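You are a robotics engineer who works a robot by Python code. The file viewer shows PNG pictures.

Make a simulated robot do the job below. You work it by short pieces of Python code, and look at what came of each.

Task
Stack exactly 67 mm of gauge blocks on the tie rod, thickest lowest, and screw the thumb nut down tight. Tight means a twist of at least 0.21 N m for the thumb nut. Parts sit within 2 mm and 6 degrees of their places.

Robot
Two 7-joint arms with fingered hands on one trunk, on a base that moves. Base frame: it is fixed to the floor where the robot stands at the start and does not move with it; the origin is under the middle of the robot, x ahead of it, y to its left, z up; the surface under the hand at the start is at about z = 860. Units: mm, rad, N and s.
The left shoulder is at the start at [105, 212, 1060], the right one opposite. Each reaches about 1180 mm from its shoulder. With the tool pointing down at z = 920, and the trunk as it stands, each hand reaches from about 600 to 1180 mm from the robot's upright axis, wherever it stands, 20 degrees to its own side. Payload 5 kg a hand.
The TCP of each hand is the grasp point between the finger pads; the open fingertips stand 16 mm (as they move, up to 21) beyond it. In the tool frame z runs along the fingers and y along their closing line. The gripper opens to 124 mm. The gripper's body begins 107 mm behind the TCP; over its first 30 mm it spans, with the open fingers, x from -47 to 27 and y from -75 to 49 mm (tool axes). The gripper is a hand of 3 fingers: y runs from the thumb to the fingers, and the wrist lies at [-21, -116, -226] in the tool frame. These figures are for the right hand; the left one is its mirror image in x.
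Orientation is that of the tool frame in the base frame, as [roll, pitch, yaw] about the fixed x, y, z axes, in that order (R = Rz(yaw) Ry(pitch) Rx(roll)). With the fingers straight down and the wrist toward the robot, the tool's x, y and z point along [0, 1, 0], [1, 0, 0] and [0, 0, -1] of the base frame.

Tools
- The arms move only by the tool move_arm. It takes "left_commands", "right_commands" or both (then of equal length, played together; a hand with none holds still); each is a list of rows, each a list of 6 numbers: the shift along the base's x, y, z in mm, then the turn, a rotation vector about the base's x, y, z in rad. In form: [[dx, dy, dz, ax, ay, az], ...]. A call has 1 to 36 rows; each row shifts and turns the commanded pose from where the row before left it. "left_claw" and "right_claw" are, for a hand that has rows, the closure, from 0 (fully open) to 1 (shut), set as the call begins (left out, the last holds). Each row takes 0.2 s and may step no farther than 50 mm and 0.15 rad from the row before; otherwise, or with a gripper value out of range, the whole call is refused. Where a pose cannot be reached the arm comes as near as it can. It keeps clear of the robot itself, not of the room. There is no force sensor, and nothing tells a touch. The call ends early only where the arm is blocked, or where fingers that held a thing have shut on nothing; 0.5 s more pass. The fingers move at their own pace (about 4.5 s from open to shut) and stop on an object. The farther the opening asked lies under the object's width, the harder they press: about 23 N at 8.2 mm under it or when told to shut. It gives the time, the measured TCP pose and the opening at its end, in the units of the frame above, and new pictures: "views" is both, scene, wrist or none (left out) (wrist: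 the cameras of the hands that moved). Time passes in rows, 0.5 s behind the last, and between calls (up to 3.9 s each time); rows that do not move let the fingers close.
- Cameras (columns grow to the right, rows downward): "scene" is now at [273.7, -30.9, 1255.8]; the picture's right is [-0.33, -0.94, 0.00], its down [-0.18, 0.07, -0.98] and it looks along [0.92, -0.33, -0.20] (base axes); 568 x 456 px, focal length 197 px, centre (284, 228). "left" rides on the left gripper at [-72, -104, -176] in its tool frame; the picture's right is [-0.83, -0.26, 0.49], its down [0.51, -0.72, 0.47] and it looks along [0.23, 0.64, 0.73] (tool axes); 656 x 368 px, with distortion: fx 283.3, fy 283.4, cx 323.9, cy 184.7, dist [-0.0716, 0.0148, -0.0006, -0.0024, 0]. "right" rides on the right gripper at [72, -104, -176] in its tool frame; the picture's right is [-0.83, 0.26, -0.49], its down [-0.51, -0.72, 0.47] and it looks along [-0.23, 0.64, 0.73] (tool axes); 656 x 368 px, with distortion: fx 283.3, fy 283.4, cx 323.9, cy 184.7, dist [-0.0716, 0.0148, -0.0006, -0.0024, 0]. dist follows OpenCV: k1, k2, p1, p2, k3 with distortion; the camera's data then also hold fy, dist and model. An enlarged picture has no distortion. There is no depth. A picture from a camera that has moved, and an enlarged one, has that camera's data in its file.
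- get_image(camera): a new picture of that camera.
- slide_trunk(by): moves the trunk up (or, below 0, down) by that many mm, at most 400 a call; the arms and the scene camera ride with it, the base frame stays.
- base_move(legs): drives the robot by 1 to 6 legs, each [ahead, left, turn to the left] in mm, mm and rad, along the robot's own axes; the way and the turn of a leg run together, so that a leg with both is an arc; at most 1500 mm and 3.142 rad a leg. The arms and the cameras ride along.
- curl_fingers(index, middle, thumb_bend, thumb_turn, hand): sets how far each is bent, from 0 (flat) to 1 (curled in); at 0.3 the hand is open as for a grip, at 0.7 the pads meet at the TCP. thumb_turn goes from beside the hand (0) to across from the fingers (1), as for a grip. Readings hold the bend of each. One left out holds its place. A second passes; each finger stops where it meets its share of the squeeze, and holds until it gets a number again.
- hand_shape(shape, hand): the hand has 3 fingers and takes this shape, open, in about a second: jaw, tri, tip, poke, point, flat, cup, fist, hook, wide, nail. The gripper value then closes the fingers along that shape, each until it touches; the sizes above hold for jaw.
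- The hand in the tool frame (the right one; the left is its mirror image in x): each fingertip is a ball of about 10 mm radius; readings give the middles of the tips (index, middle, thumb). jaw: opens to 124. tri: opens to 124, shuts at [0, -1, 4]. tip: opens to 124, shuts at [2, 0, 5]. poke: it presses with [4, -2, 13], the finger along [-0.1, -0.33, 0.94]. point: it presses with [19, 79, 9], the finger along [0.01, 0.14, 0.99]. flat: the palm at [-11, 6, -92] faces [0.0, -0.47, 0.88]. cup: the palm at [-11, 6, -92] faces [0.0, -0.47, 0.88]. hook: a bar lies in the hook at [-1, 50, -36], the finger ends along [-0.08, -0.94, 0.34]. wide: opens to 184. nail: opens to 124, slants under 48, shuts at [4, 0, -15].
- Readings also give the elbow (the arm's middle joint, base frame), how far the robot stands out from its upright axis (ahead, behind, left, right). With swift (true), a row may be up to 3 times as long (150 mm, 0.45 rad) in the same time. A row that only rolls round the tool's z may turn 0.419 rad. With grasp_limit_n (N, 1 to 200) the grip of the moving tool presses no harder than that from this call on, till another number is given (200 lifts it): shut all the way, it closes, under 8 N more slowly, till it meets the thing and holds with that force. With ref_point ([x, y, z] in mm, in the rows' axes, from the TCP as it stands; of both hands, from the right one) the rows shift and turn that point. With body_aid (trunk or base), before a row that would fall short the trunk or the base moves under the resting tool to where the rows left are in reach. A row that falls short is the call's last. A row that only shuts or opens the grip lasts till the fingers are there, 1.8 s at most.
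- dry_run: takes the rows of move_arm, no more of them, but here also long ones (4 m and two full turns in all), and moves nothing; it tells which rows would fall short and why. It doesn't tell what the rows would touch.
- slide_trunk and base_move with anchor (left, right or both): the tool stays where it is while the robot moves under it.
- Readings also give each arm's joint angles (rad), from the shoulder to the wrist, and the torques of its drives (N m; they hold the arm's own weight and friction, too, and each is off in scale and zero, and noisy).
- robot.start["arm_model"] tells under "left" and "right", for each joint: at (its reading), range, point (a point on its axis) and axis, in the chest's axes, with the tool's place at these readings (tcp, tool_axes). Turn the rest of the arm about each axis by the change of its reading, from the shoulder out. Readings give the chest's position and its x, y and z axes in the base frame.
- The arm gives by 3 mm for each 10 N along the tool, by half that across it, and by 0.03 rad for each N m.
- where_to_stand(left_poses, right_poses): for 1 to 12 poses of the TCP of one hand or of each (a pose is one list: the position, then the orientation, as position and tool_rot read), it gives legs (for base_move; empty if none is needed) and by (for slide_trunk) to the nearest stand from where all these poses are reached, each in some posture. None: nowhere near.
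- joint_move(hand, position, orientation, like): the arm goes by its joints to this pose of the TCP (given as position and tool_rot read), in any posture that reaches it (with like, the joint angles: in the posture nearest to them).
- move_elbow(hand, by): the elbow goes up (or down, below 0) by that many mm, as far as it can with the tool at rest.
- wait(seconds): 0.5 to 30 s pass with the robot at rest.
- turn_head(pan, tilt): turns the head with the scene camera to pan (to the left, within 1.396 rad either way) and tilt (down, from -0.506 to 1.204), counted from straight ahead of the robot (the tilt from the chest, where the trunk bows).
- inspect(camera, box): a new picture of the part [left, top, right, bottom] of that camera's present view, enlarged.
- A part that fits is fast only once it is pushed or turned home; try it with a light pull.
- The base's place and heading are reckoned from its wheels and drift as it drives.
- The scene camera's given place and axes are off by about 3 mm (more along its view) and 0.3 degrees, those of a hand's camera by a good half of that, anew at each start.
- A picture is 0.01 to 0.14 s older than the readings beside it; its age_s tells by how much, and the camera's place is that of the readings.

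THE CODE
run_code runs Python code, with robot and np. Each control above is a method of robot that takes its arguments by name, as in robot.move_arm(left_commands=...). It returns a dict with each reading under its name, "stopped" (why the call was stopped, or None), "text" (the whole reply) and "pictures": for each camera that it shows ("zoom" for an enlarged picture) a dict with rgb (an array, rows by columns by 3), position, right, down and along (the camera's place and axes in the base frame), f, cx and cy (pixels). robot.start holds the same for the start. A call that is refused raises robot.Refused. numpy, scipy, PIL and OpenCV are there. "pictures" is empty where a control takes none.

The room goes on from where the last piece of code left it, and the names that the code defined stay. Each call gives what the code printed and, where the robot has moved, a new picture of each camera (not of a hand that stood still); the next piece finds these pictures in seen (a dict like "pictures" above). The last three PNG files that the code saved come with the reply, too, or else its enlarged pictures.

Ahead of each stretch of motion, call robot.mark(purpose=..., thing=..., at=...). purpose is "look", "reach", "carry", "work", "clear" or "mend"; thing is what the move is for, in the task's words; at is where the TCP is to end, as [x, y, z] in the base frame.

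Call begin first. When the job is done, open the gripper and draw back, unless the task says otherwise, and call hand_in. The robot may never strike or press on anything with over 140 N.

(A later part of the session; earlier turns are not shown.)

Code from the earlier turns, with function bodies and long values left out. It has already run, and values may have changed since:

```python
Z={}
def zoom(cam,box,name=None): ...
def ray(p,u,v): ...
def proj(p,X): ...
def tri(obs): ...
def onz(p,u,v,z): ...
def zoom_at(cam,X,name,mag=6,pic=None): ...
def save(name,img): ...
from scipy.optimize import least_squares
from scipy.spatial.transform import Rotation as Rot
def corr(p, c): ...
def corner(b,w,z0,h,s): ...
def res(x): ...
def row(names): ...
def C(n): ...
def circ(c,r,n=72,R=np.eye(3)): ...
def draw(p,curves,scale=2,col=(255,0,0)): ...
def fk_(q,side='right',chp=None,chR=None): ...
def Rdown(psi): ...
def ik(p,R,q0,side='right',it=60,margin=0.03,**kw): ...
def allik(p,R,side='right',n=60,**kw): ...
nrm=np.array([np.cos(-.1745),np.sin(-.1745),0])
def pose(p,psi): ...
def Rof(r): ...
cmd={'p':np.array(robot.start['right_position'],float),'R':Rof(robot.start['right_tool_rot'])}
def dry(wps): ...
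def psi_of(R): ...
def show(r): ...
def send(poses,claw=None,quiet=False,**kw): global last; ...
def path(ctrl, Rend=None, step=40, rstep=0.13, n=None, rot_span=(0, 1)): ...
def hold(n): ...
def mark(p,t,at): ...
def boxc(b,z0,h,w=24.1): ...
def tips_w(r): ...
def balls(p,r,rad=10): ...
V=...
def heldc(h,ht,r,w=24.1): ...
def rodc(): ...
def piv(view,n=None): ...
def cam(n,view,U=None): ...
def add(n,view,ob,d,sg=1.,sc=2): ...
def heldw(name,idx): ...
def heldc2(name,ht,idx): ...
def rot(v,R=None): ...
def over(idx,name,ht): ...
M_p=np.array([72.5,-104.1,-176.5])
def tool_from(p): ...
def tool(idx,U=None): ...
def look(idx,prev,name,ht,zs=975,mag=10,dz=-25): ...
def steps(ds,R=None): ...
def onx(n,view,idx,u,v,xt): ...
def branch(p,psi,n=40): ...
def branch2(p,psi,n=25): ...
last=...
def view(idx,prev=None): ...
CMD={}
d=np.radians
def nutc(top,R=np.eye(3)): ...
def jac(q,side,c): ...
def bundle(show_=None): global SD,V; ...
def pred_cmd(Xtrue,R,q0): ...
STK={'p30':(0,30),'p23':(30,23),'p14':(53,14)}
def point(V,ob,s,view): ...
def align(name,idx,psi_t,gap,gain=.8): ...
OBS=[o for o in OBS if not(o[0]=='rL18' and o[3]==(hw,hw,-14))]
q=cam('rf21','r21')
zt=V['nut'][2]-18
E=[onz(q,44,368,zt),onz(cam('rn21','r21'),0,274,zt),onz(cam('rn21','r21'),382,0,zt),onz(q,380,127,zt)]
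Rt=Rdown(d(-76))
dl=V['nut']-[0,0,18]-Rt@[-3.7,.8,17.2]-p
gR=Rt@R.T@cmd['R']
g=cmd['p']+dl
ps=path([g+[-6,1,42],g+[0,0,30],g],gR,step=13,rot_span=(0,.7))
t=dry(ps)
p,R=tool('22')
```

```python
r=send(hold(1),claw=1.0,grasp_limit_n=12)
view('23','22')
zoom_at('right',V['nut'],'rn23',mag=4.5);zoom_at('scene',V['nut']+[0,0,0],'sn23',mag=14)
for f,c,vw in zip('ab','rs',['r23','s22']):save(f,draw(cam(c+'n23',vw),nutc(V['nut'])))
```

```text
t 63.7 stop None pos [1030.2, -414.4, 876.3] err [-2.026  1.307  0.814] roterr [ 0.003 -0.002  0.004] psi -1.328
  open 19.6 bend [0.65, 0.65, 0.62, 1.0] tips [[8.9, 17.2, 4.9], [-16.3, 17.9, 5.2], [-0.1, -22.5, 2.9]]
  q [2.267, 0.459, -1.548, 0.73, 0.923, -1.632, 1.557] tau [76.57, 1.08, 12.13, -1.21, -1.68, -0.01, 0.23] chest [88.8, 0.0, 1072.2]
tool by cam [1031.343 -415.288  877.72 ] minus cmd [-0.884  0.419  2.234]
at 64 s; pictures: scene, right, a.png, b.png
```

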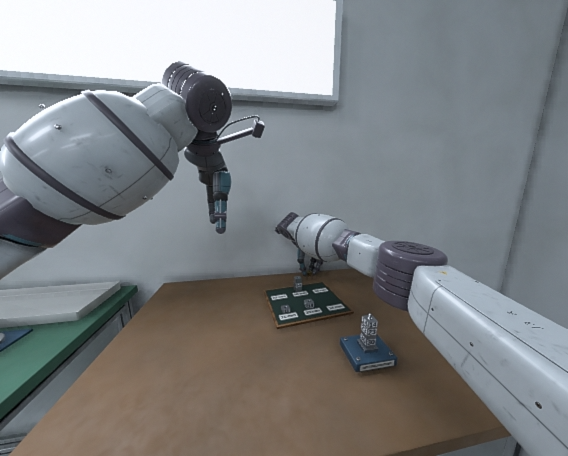

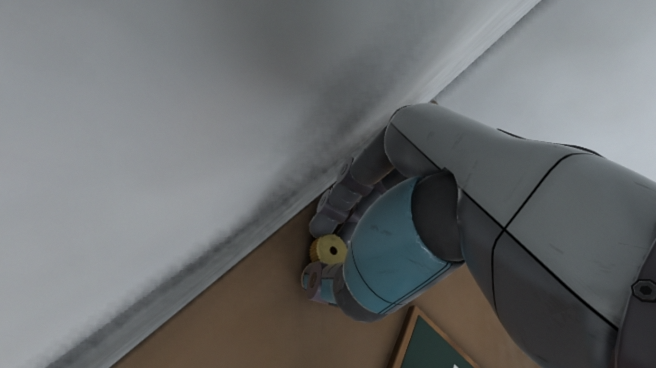

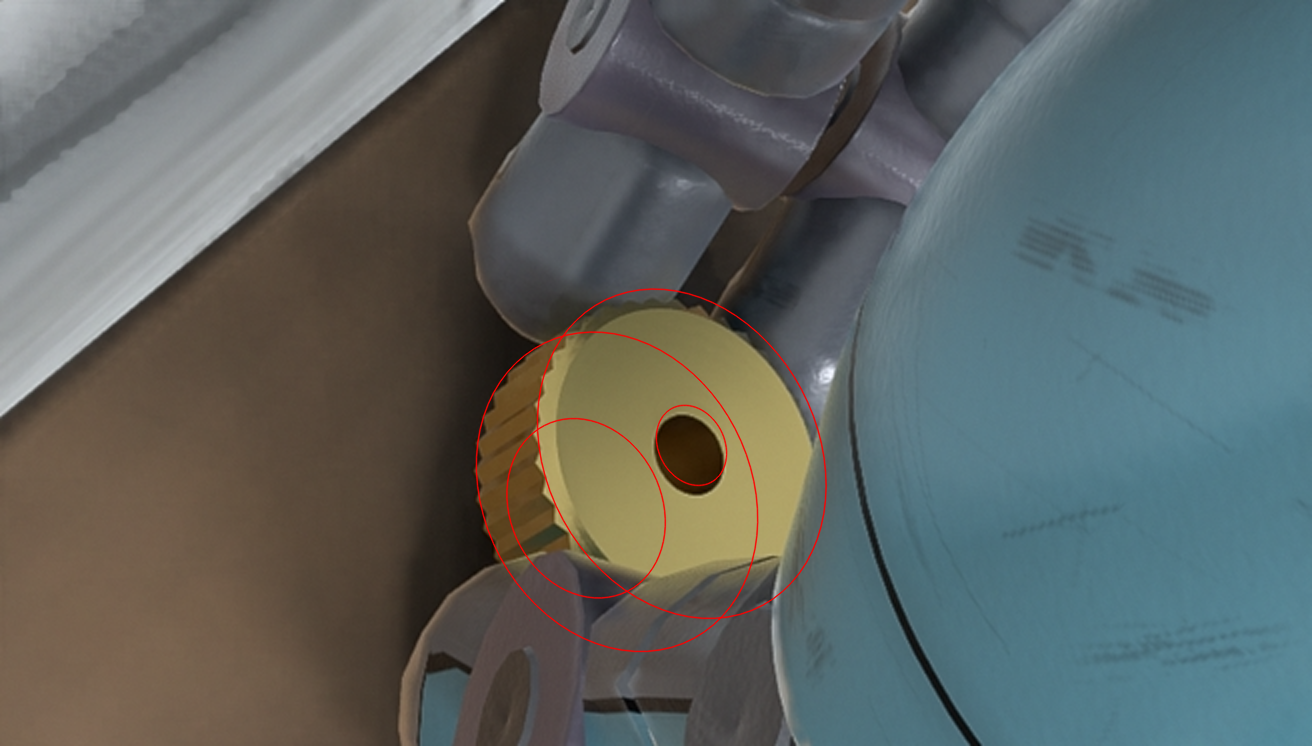

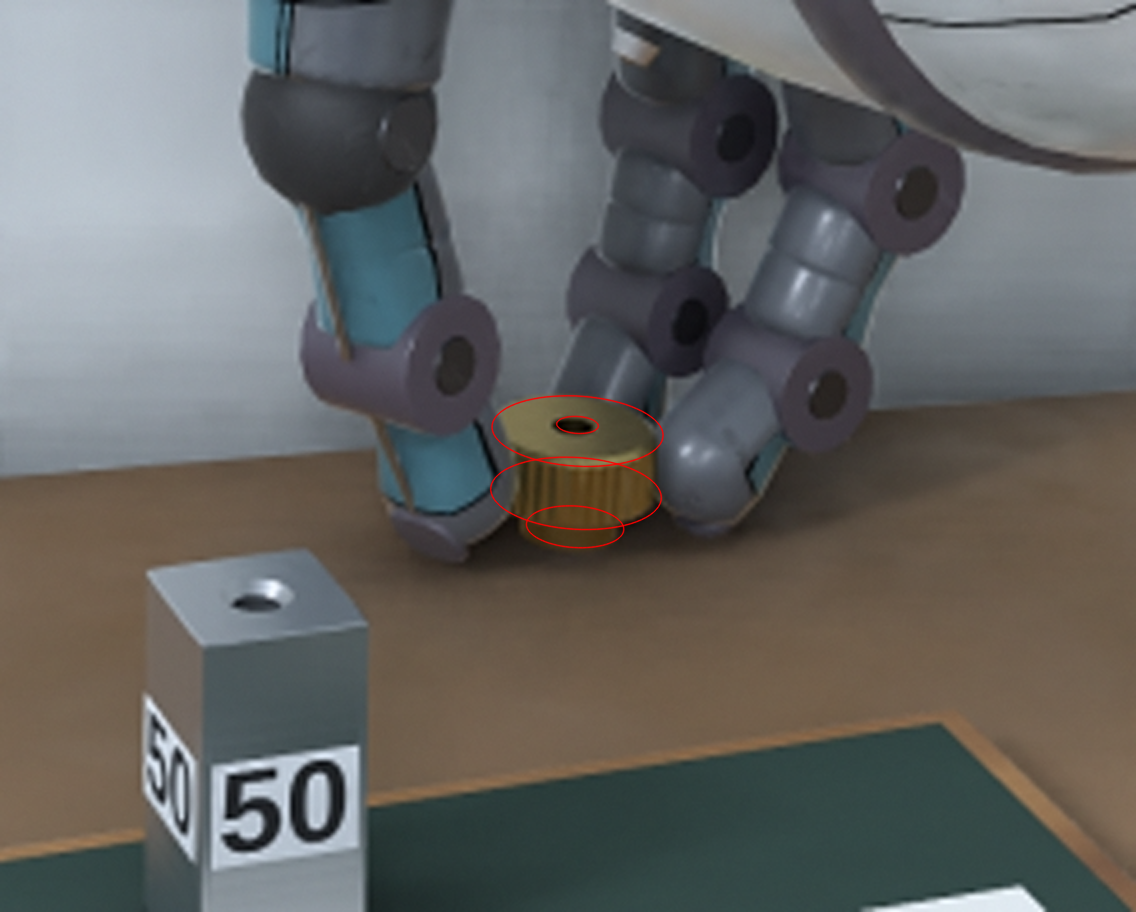

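```python
V['hn']=np.array([-3.9,-.2,16.2,0,0,0.])
p,R=tool('23');V['hn'][3:]=np.cross([0,0,1],R.T@[0,0,-1]);print(V['hn'])
PS0=d(160)
Rt=Rdown(PS0)
gp,gR=pred_cmd(V['rod'][[0,1,5]]+[0,0,9]-Rt@V['hn'][:3],Rt,[2.8,1.05,-2.1,1.77,2.45,-1.85,-2.0]);gp=gp+[1.2,.8,-.5];print(gp)
p0=cmd['p'].copy();R0=cmd['R'].copy();ps0=psi_of(R0)
N=36
pp=[a for a,_ in path([p0+[-5,0,90],p0+[-150,10,150],gp+[50,-5,50],gp],n=N)]
w=np.array([0,0,.2,.5,.8]+[1]*28+[.8,.5,.2]);s=np.cumsum(w)/w.sum()
e0=Rot.from_matrix(R0@Rdown(ps0).T).as_rotvec();e1=Rot.from_matrix(gR@Rt.T).as_rotvec()
ps=[(a,rot(e0*(1-b)+e1*b,Rdown(ps0+(PS0-ps0)*b))) for a,b in zip(pp,s)]
print(np.diff(s).max()*(PS0-ps0));print(np.array(pp)[::3])
t=dry(ps);print(t)
if t.startswith('every'):
    mark('carry','thumb nut',gp-[0,0,11])
    r=send(ps)
    view('24','18')
def nutheld(idx):
    p,R=heldw('hn',idx);return nutc(p-18*R[:,2],R)
def stackc(): return sum([boxc(V[k],V['rod'][4]+STK[k][0],STK[k][1]) for k in ['p14']],[])+[boxc(V['rod'],V['rod'][4],0,V['rod'][3])[0]]
def lookn(idx,mag=12):
    p,R=heldw('hn',idx)
    zoom_at('right',p+[0,0,-15],'rL'+idx,mag=4.5);zoom_at('scene',[591,-350,972],'sL'+idx,mag=mag);overn(idx)
def overn(idx):
    p,R=heldw('hn',idx);print('held',p,R[:,2],psi_of(R),'to rod',V['rod'][[0,1,5]]-p)
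    for f,c in zip('ab','rs'): save(f,draw(cam(c+'L'+idx,c+idx),nutheld(idx)+stackc()+rodc()[1:3]))
V['p14']=V['p23'].copy()
if t.startswith('every'): lookn('24')
```

```text
[-3.9   -0.2   16.2   -0.003 -0.003  0.   ]
pred True [ 2.857  1.045 -2.062  1.761  2.445 -1.918 -2.046] [-0.138 -0.126  0.96   0.    -0.002 -0.004]
[ 590.062 -352.32   994.691]
0.13303053102977386
[[1031.669 -415.69   881.362]
 [1015.924 -414.479  919.08 ]
 [ 984.163 -411.262  949.495]
 [ 946.109 -406.76   971.568]
 [ 905.39  -401.427  988.065]
 [ 863.336 -395.496 1000.547]
 [ 820.522 -389.103 1009.821]
 [ 777.244 -382.346 1016.252]
 [ 733.686 -375.306 1019.87 ]
 [ 690.014 -368.079 1020.31 ]
 [ 646.53  -360.839 1016.44 ]
 [ 604.559 -354.183 1004.55 ]]
every row is in reach
right fingertips at the last pose, as now bent (base frame): [[571.0, -355.0, 990.0], [578.0, -331.0, 990.0], [611.0, -359.0, 992.0]]
t 71.4 stop None pos [590.1, -352.7, 995.4] err [ 0.038 -0.38   0.709] roterr [-0.001 -0.    -0.001] psi 2.795
  open 16.4 bend [0.65, 0.65, 0.63, 1.0] tips [[9.2, 16.1, 5.4], [-16.3, 17.9, 5.2], [-1.5, -22.3, 4.5]]
  q [2.606, 1.082, -1.73, 1.759, 2.382, -2.007, -1.939] tau [48.06, -8.94, 19.76, -5.23, 0.88, -0.55, 0.45] chest [88.9, -0.2, 1072.3]
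tool by cam [ 590.191 -352.191  996.012] minus cmd [0.129 0.129 1.321]
held [ 590.399 -348.918  980.612] [-0.004  0.006 -1.   ] 2.791600902913223 to rod [-0.152 -0.732 -9.661]
at 71 s; pictures: scene, right, a.png, b.png
```

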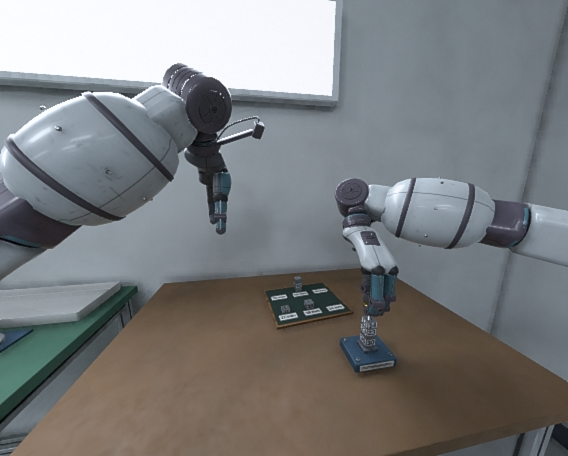

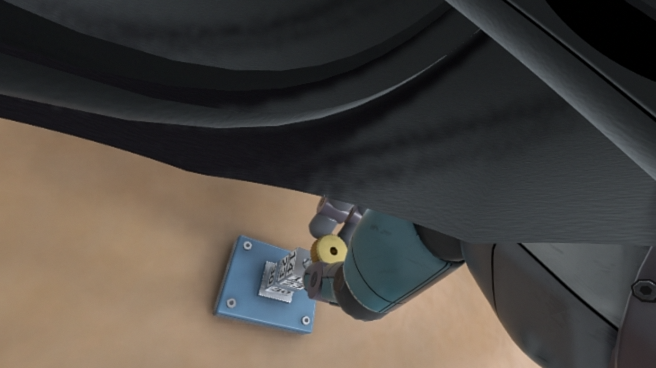

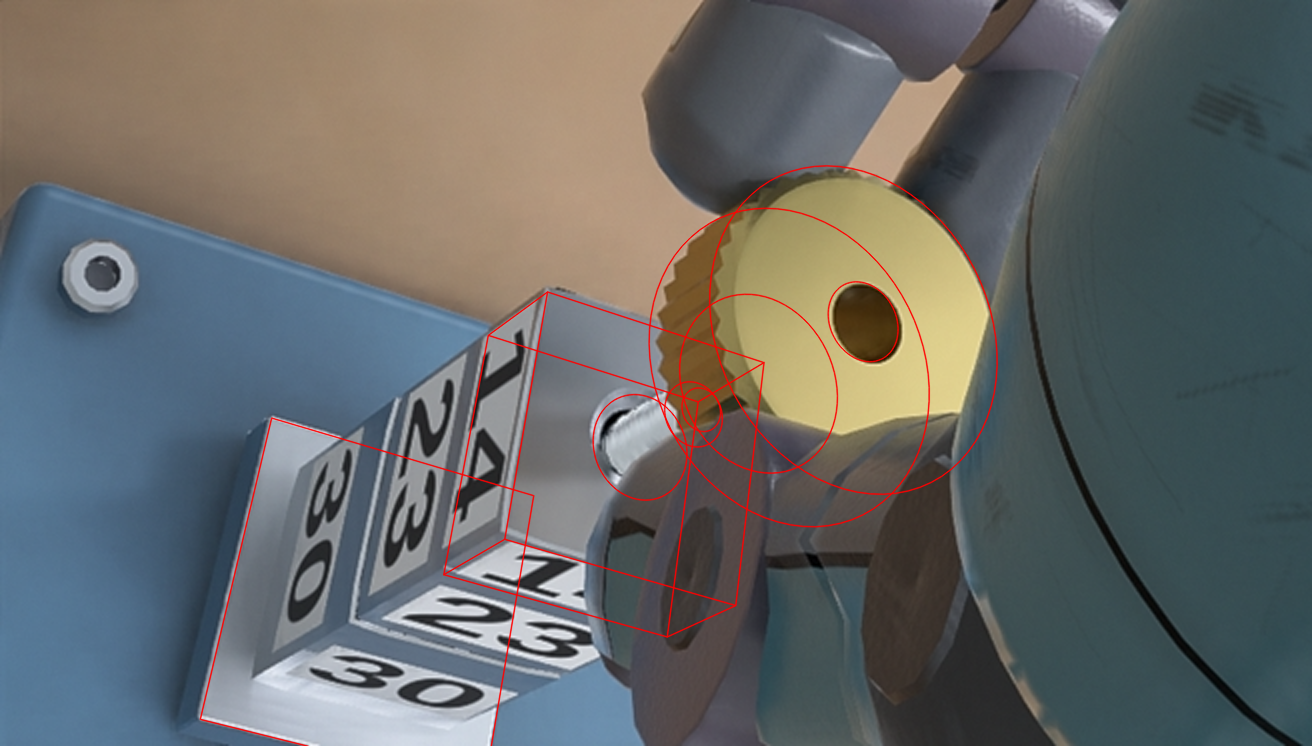

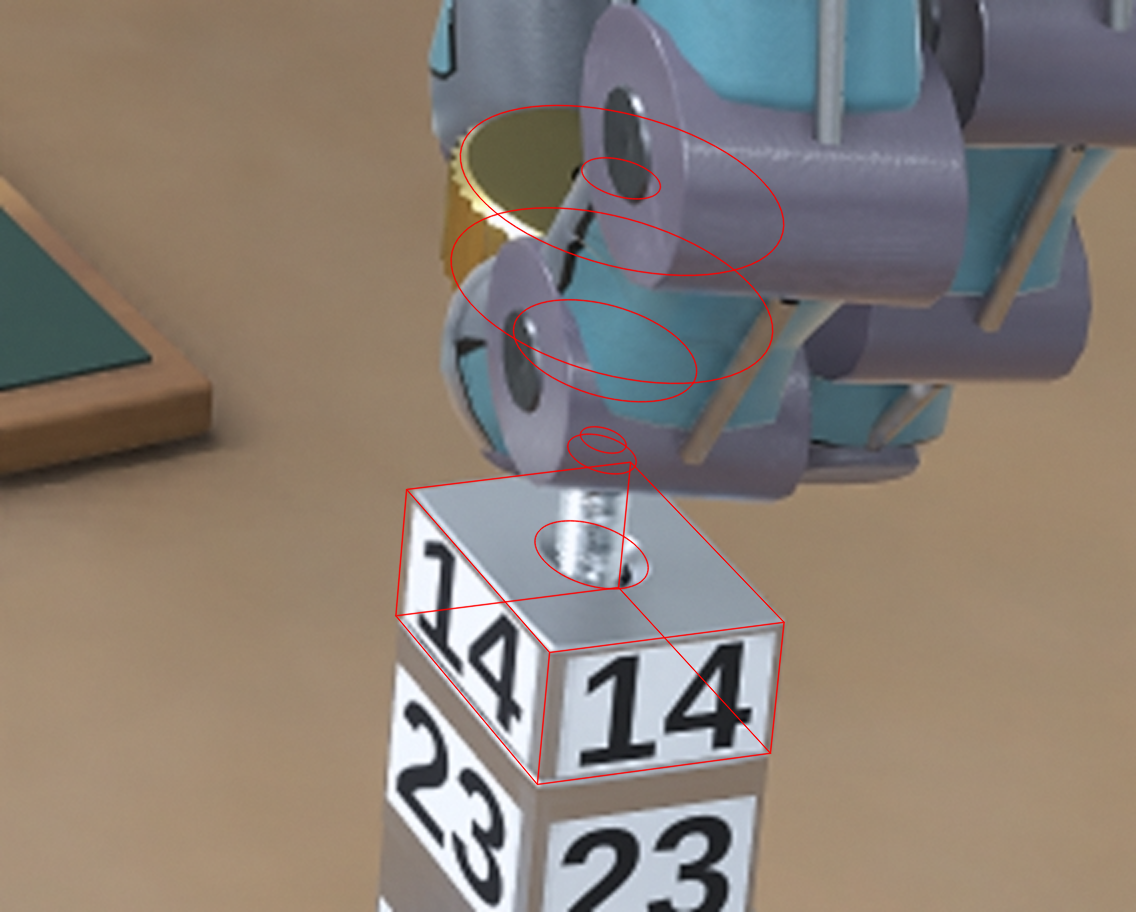

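```python
q=np.array(last['right_joint angles'])
for a in range(160,-80,-15):
    q,ok=ik(cmd['p'],Rdown(d(a)),q,margin=0.0);pc,Rc,pp,ax=fk_(q);c=pc+Rc@M_p
    u=pp[4]-pp[5];u/=np.linalg.norm(u);t=(c-pp[5])@u
    print(a,ok,q,'along',round(t),'dist',round(np.linalg.norm(c-pp[5]-max(t,0)*u)))
p,R=heldw('hn','24')
zoom_at('scene',p+[8,8,12],'sN24',mag=30);zoom_at('right',p+[0,0,10],'rN24',mag=8)
for f,c in zip('ab','rs'): save(f,draw(cam(c+'N24',c+'24'),[]))
```

```text
160 True [ 2.606  1.083 -1.73   1.759  2.382 -2.006 -1.937] along 92 dist 53
145 True [ 2.622  1.131 -1.744  1.76   2.414 -1.89  -1.745] along 99 dist 40
130 True [ 2.642  1.186 -1.756  1.78   2.421 -1.764 -1.552] along 101 dist 33
115 True [ 2.666  1.247 -1.766  1.818  2.401 -1.634 -1.352] along 99 dist 40
100 True [ 2.694  1.31  -1.776  1.87   2.35  -1.505 -1.136] along 90 dist 56
85 True [ 2.725  1.371 -1.785  1.935  2.266 -1.385 -0.899] along 76 dist 75
70 True [ 2.758  1.426 -1.792  2.008  2.146 -1.285 -0.631] along 56 dist 91
55 True [ 2.788  1.47  -1.797  2.085  1.992 -1.219 -0.332] along 31 dist 102
40 True [ 2.813  1.498 -1.798  2.161  1.815 -1.198 -0.006] along 3 dist 107
25 True [ 2.832  1.505 -1.796  2.232  1.637 -1.23   0.331] along -26 dist 107
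10 True [ 2.844  1.488 -1.797  2.291  1.48  -1.313  0.662] along -52 dist 107
-5 True [ 2.851  1.447 -1.801  2.334  1.364 -1.436  0.977] along -72 dist 107
-20 True [ 2.854  1.385 -1.81   2.355  1.297 -1.583  1.275] along -83 dist 107
-35 True [ 2.852  1.309 -1.822  2.354  1.283 -1.737  1.558] along -85 dist 107
-50 True [ 2.845  1.229 -1.835  2.33   1.316 -1.881  1.833] along -77 dist 107
-65 True [ 2.833  1.155 -1.847  2.285  1.39  -2.005  2.103] along -63 dist 107
at 71 s; pictures: a.png, b.png
```

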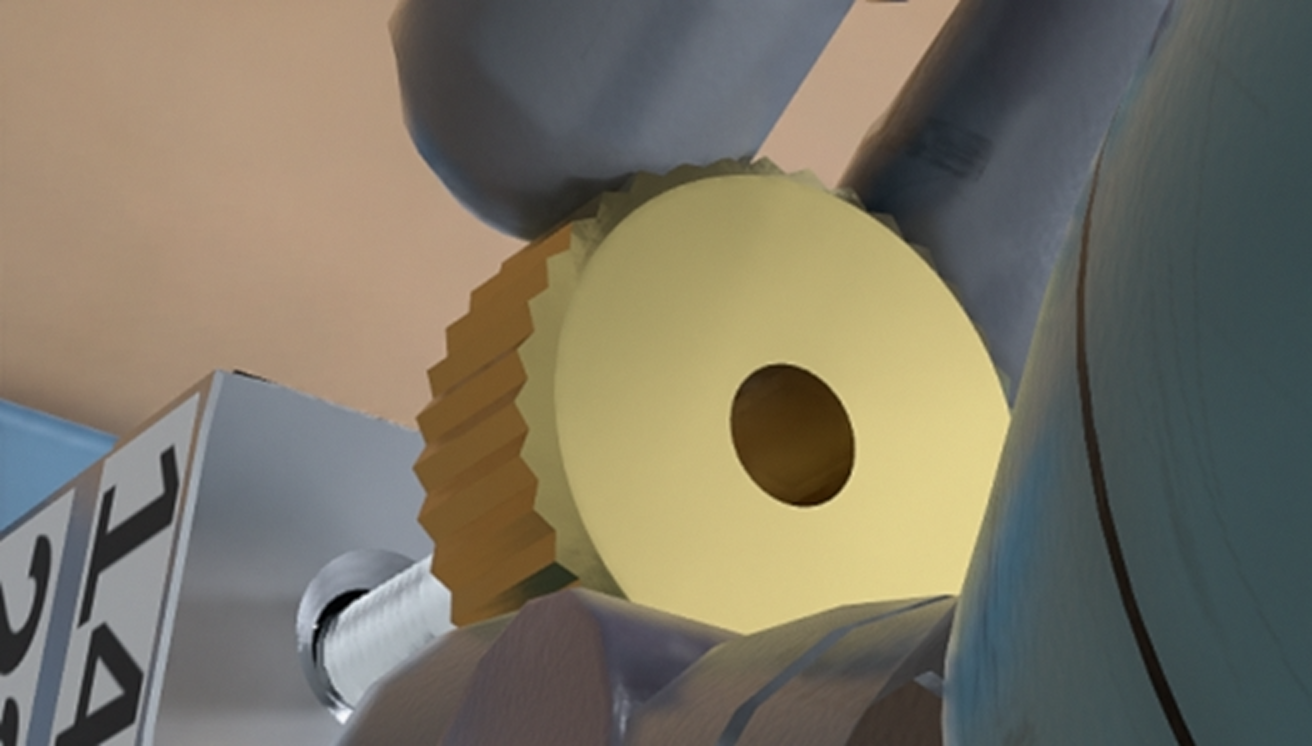

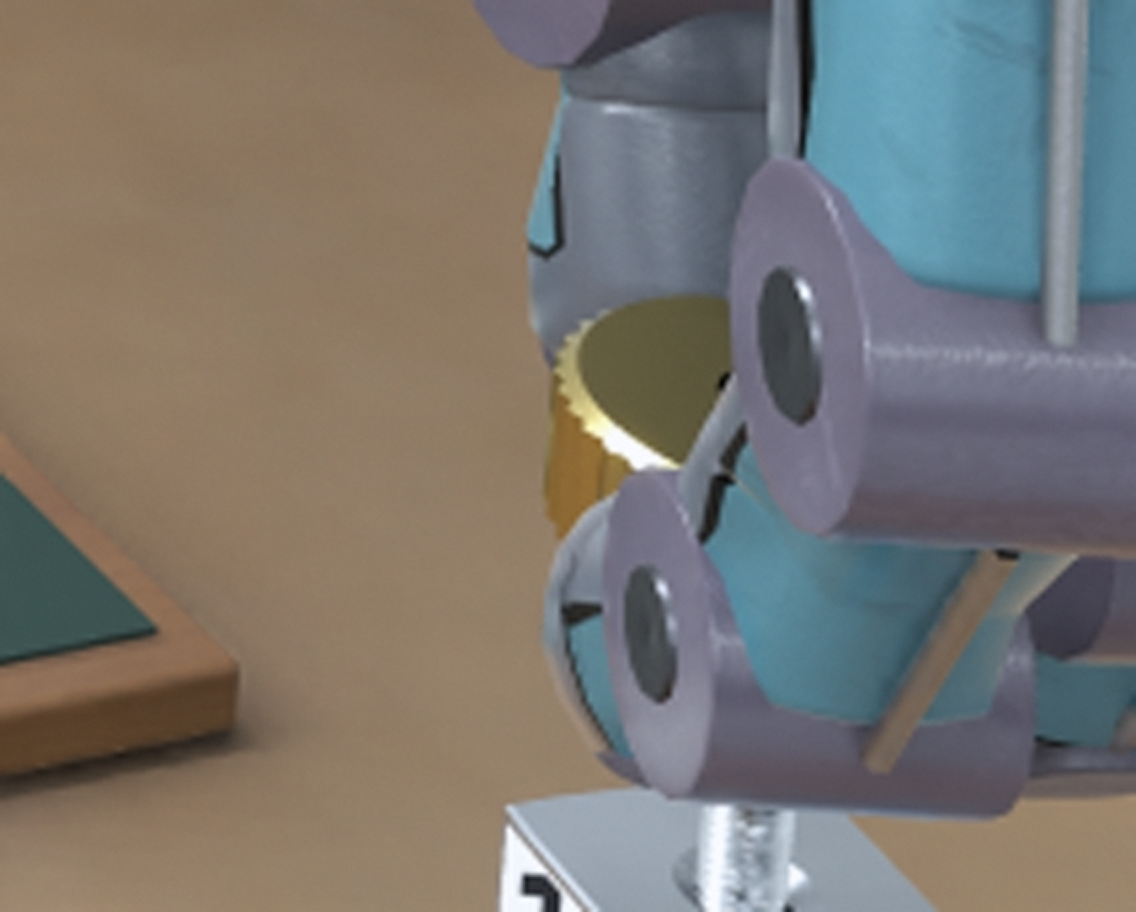

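```python
from scipy.ndimage import map_coordinates,gaussian_filter
def ring_pts(pic,c,R,r,angs,rng_=.8,ch=None):
    im=gaussian_filter(pic['rgb'].astype(float),(1,1,0));out=[]
    for a in angs:
        rr=np.linspace(r-rng_,r+rng_,61);X=c+np.outer(rr,R@[np.cos(a),np.sin(a),0]);uv=proj(pic,X)
        pr=np.stack([map_coordinates(im[...,k],[uv[:,1]-.5,uv[:,0]-.5],order=1) for k in range(3)],1)
        g=np.linalg.norm(np.gradient(pr,axis=0),axis=1);g=gaussian_filter(g,2);i=np.argmax(g[3:-3])+3
        out.append(uv[i])
    return np.array(out)
add('rL24','r24','p14',{(-1,-1,1):(546,287),(1,-1,1):(502,535)},1.2)
add('rL24','r24','plat',{(-1,-1,0):(270,417),(1,-1,0):(200,721)})
add('rL24','r24','p30',{(1,-1,0):(253,677)},1.5)
add('rN24','r24','hn',{(0,0,-18):(793,435)},1.)
add('sL24','s24','p14',{(1,1,1):(406,490),(-1,1,1):(550,652),(-1,-1,1):(784,623)},1.2)
# top-flat circle seen in the scene camera -> its centre
def fit_circle(pic,uvs,c0,R0,r=None,tilt=False):
    def f(y):
        R=rot([y[3],y[4],0],R0) if tilt else R0;c=c0+[y[0],y[1],0];n=R[:,2];o=[]
        for u,v in uvs:
            O,D=ray(pic,u,v);X=O+D*((c-O)@n)/(D@n);o.append(np.linalg.norm(X-c)-(r or y[2]))
        return np.r_[o,1e-4*(y[2]-12),1e-4*y[3:]]
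    so=least_squares(f,[0,0,12.5,0,0],loss='soft_l1',f_scale=.08);return so.x,np.median(np.abs(so.fun))
p,R=heldw('hn','24');top=p-18*R[:,2]
pr=cam('rN24','r24');c=onz(pr,396.5,217.5,top[2])
uv=np.array([(555,380),(575,500),(625,600),(600,248),(660,196),(745,174),(850,207),(930,270),(985,355),(1008,408)])/2
print(fit_circle(pr,uv,c,np.eye(3)),fit_circle(pr,uv,c,np.eye(3),tilt=True))
uv2=ring_pts(pr,c,R,12.4,np.radians(np.arange(-45,160,5)),.5);y,e=fit_circle(pr,uv2,c,np.eye(3));print(y,e,fit_circle(pr,uv2,c,np.eye(3),tilt=True));RF=y[2]
uv3=ring_pts(pr,c,R,3.35,np.radians(np.arange(0,360,6)),.5);print(fit_circle(pr,uv3,c,np.eye(3),tilt=True))
ps_=cam('sN24','s24')
uvs=np.array([(579,357),(590,392),(625,427),(675,462),(600,320),(650,299),(700,296)])/2
y,e=fit_circle(ps_,uvs,top,np.eye(3),r=RF);print(y,e);cs=proj(ps_,top+[y[0],y[1],0]);print(cs*2)
OBS.append(('sN24','s24','hn',(0,0,-18),cs[0],cs[1],1.5))
bundle(['rod','p14','hn','vr24'])
overn('24')
```

```text
(array([ 0.102, -0.022, 12.66 ,  0.   ,  0.   ]), np.float64(0.029040395375579564)) (array([ 0.347,  0.128, 12.999, -0.038, -0.005]), np.float64(0.03857506475488748))
[-0.032  0.011 12.649  0.     0.   ] 0.01822597609414167 (array([-0.107, -0.057, 12.526,  0.009,  0.01 ]), np.float64(0.020575448818993536))
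(array([-0.007,  0.002,  3.389, -3.427, -8.777]), np.float64(0.007339815861326926))
[-0.471  1.307 12.     0.     0.   ] 0.008598600923267696
[772.093 396.116]
rms 0.5609940671336052 prior chi2 39.08325210733042
  big ('r23', 'r0', '23', (1, -1, 0), 393, 263, 2.5) [-0.764  2.763]
rod [ 590.517 -349.466   -0.168   34.014  891.737  971.103] [0.739 0.825 0.003 0.089 1.533 1.495] 
p14 [ 590.328 -349.572   -0.171] [0.71  0.848 0.008] 
hn [-4.285 -0.124 16.261 -0.    -0.     0.   ] [1.081 1.118 1.675 0.05  0.05  0.05 ] 
vr24 [-1.087  0.14   0.671  0.    -0.002 -0.004] [0.863 0.821 1.392 0.003 0.002 0.003] [-0.117 -0.033  1.249  0.    -0.002 -0.004]
held [ 590.682 -348.061  980.423] [-0.001  0.    -1.   ] 2.7911373200868996 to rod [-0.165 -1.405 -9.319]
at 71 s; pictures: a.png, b.png
```

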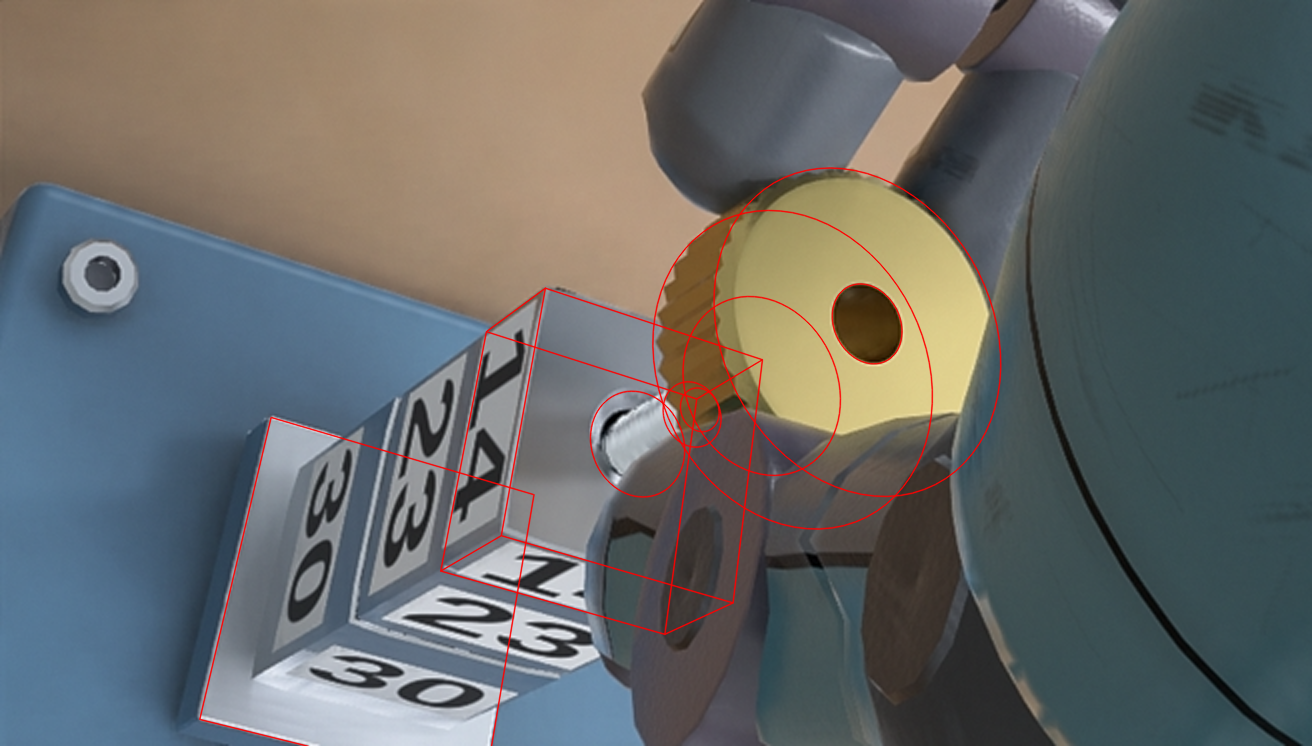

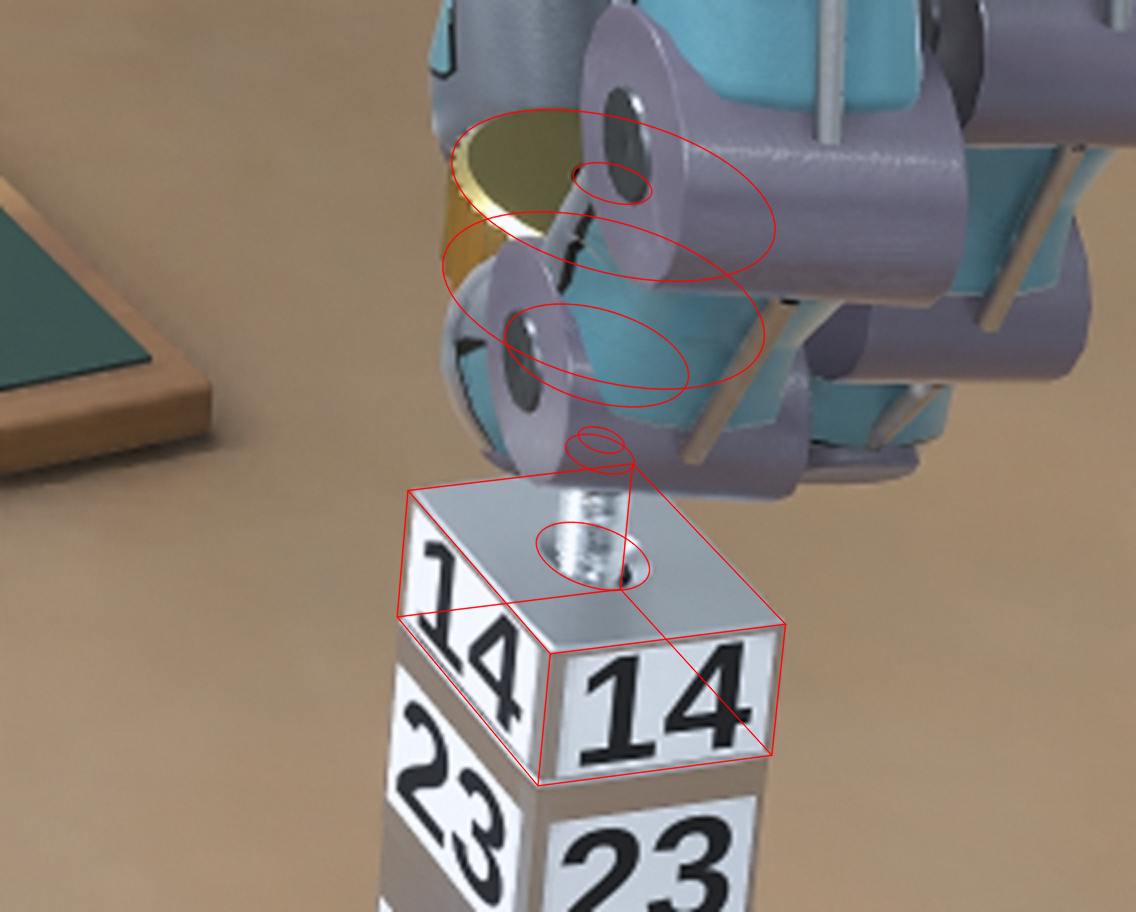

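```python
p,R=heldw('hn','24')
gp,gR=align('hn','24',psi_of(R),2,gain=0)
ZT=gp[2]-2 # commanded height at which the nut's underside is level with the rod tip
ps=path([gp+[0,0,3],gp],gR,n=3)
ps+=[(gp-[0,0,a],gR) for a in (1.5,3,4.5,6)]
r=send(ps)
view('25','24');lookn('25')
```

```text
align [-0.165 -1.405 -7.319] [0. 0. 0.]
t 73.1 stop None pos [589.7, -352.7, 981.9] err [-0.197  1.025  0.528] roterr [0.001 0.    0.007] psi 2.803
  open 17.3 bend [0.65, 0.65, 0.63, 1.0] tips [[9.2, 16.1, 5.4], [-15.6, 16.8, 4.9], [-0.2, -21.8, 3.3]]
  q [2.583, 1.089, -1.726, 1.77, 2.363, -1.998, -1.953] tau [46.86, -7.16, 20.3, -4.22, 0.85, -0.5, 0.38] chest [88.8, -0.1, 1072.3]
tool by cam [ 589.56  -354.486  982.419] minus cmd [-0.337 -0.761  1.047]
held [ 590.073 -350.337  966.836] [ 0.003  0.001 -1.   ] 2.7989919452930265 to rod [0.444 0.87  4.267]
at 73 s; pictures: scene, right, a.png, b.png
```

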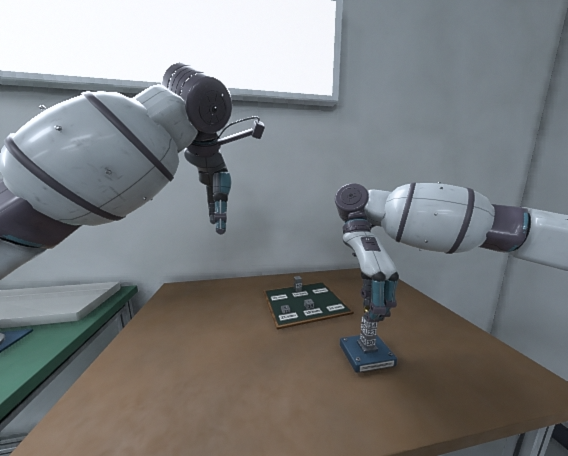

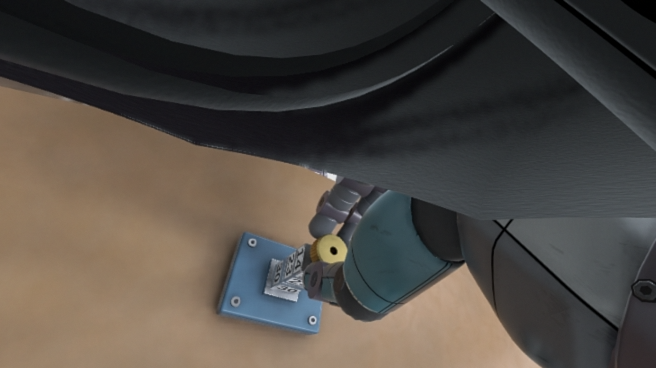

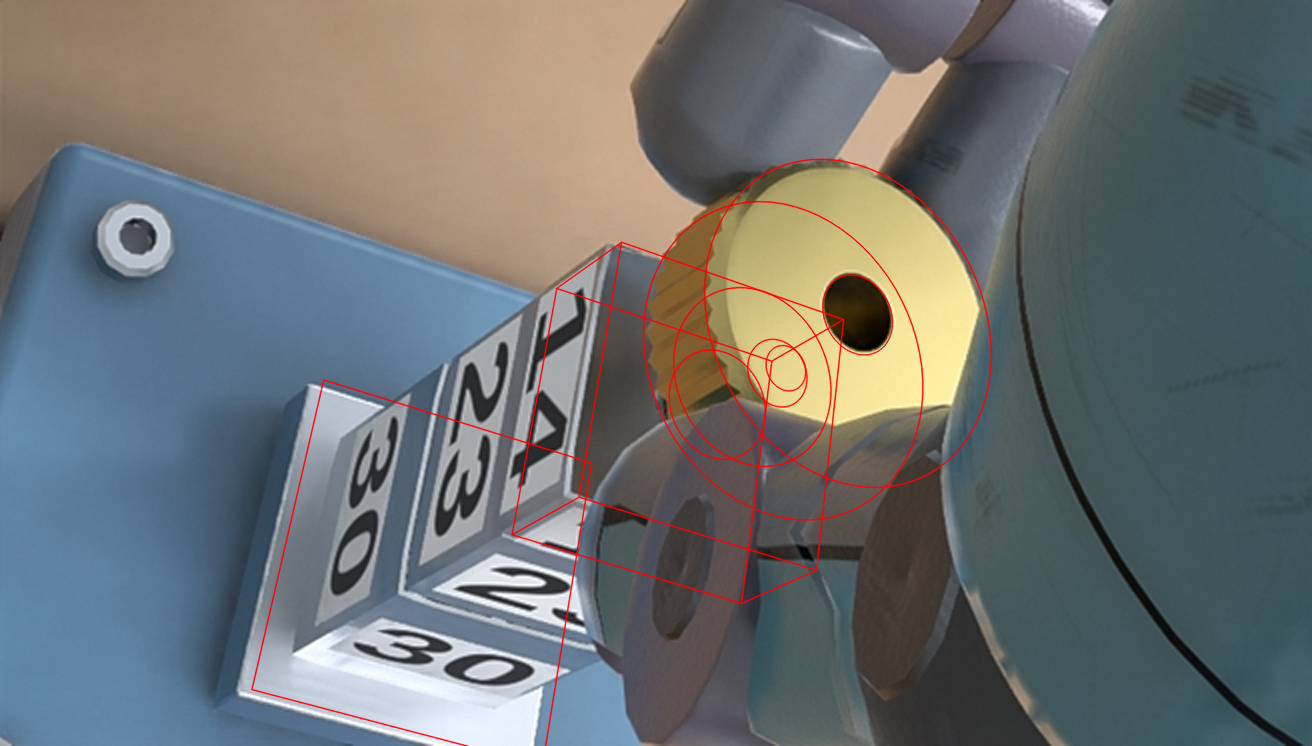

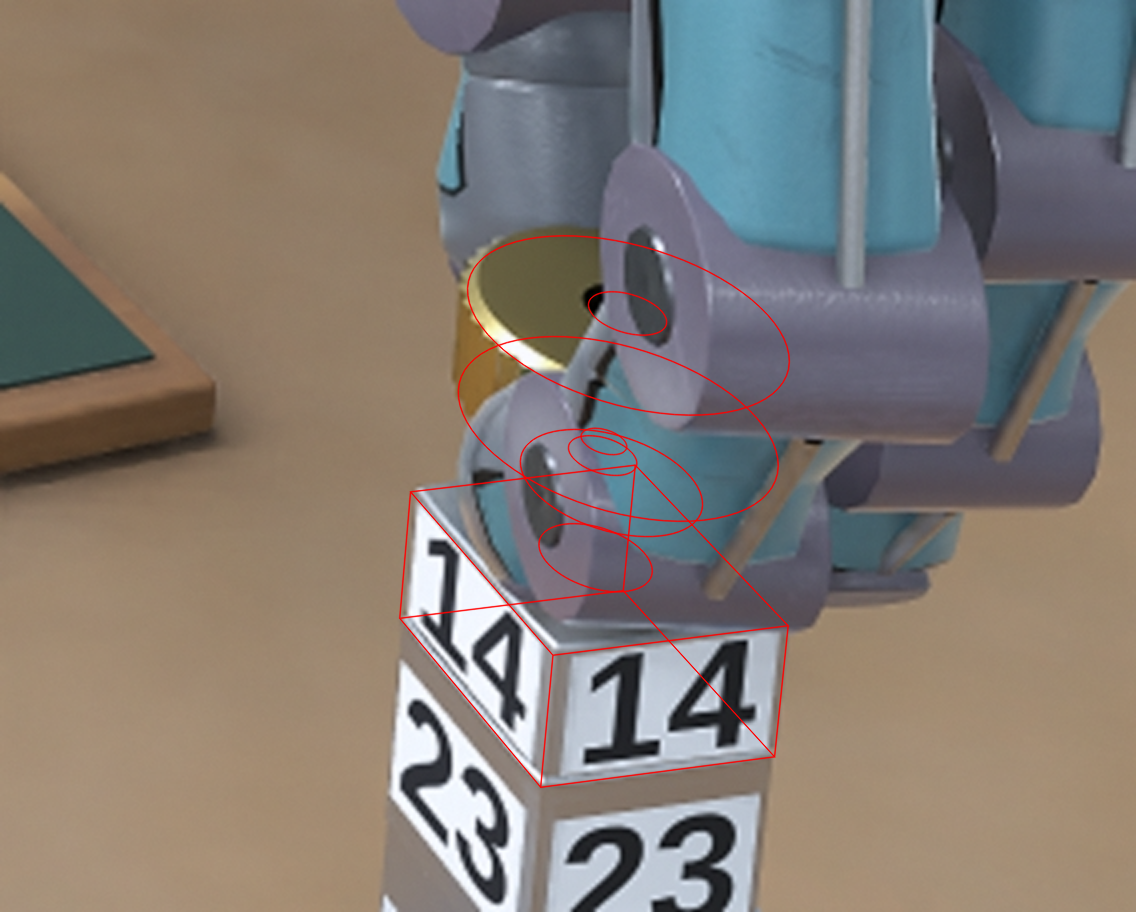

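```python
add('rL25','r25','p14',{(-1,-1,1):(611,244),(1,-1,1):(566,497)},1.2)
add('rL25','r25','plat',{(-1,-1,0):(308,384),(1,-1,0):(236,694)})
add('rL25','r25','p30',{(1,-1,0):(292,650)},1.5)
V['hn25']=V['hn'].copy()
add('rL25','r25','hn25',{(0,0,-18):(857,312.5)},.8)
add('sL25','s25','p14',{(1,1,1):(410,492),(-1,1,1):(553,653),(-1,-1,1):(787,625)},1.2)
p,R=heldw('hn','25');top=p-18*R[:,2]
ps_=cam('sL25','s25');uvs=np.array([(478,280),(490,312),(520,340),(562,365),(500,245),(545,229),(590,229)])/2
y,e=fit_circle(ps_,uvs,top,np.eye(3),r=RF);print(y,e);cs=proj(ps_,top+[y[0],y[1],0]);print(cs*2)
OBS.append(('sL25','s25','hn25',(0,0,-18),cs[0],cs[1],1.5))
bundle(['hn','hn25','vr25'])
p,R=heldw('hn25','25');print('to rod',V['rod'][[0,1,5]]-p, 'tool moved',tool('25')[0]-tool('24')[0],CMD['25'][0]-CMD['24'][0])
zoom_at('right',p+[0,0,10],'rN25',mag=8);save('a',draw(Z['rN25'],[]))
```

```text
[ 0.924 -0.067 12.     0.     0.   ] 0.0704072856555964
[620.269 307.117]
rms 0.561299699034451 prior chi2 39.58819085025546
  big ('r23', 'r0', '23', (1, -1, 0), 393, 263, 2.5) [-0.739  2.787]
hn [-4.623  0.221 16.544 -0.     0.    -0.   ] [1.067 1.098 1.64  0.05  0.05  0.05 ] 
hn25 [-4.207 -0.109 15.776  0.     0.     0.   ] [1.069 1.098 1.638 0.05  0.05  0.05 ] 
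vr25 [-1.063  1.312  1.161  0.001 -0.001 -0.003] [0.823 0.781 1.3   0.003 0.002 0.003] [-0.064  0.102  1.279  0.001 -0.002 -0.003]
to rod [ 0.753 -0.192  3.343] tool moved [ -0.925  -0.889 -13.466] [ -0.165  -1.405 -13.319]
at 73 s; pictures: a.png
```

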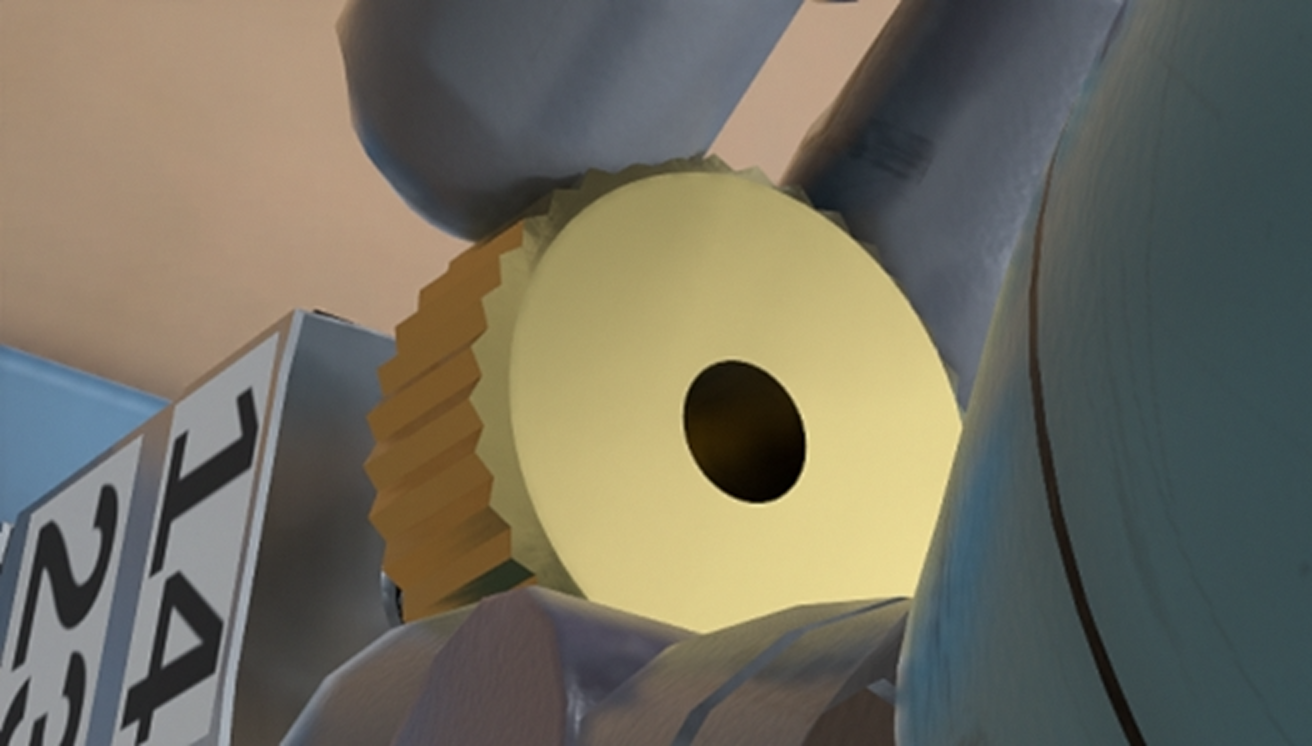

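```python
mark('work','thumb nut',cmd['p']+[0,0,-2.5])
r=send(steps([[.3,0,-1.25],[0,0,-1.25]]))
view('26','25');lookn('26')
```

```text
t 73.8 stop None pos [589.9, -354.3, 978.6] err [-0.297 -0.575 -0.272] roterr [0.001 0.    0.007] psi 2.803
  open 17.3 bend [0.65, 0.65, 0.62, 1.0] tips [[9.2, 16.1, 5.4], [-15.6, 16.8, 4.9], [-0.2, -21.8, 3.3]]
  q [2.58, 1.089, -1.726, 1.768, 2.36, -1.997, -1.957] tau [47.29, -7.66, 20.25, -4.51, 0.61, -0.58, 0.42] chest [88.8, -0.1, 1072.3]
tool by cam [ 589.653 -353.089  979.906] minus cmd [-0.545  0.636  1.035]
held [ 589.925 -347.283  964.54 ] [-0.     0.004 -1.   ] 2.8003672745194934 to rod [ 0.874 -2.129  6.616]
at 74 s; pictures: scene, a.png, b.png
```

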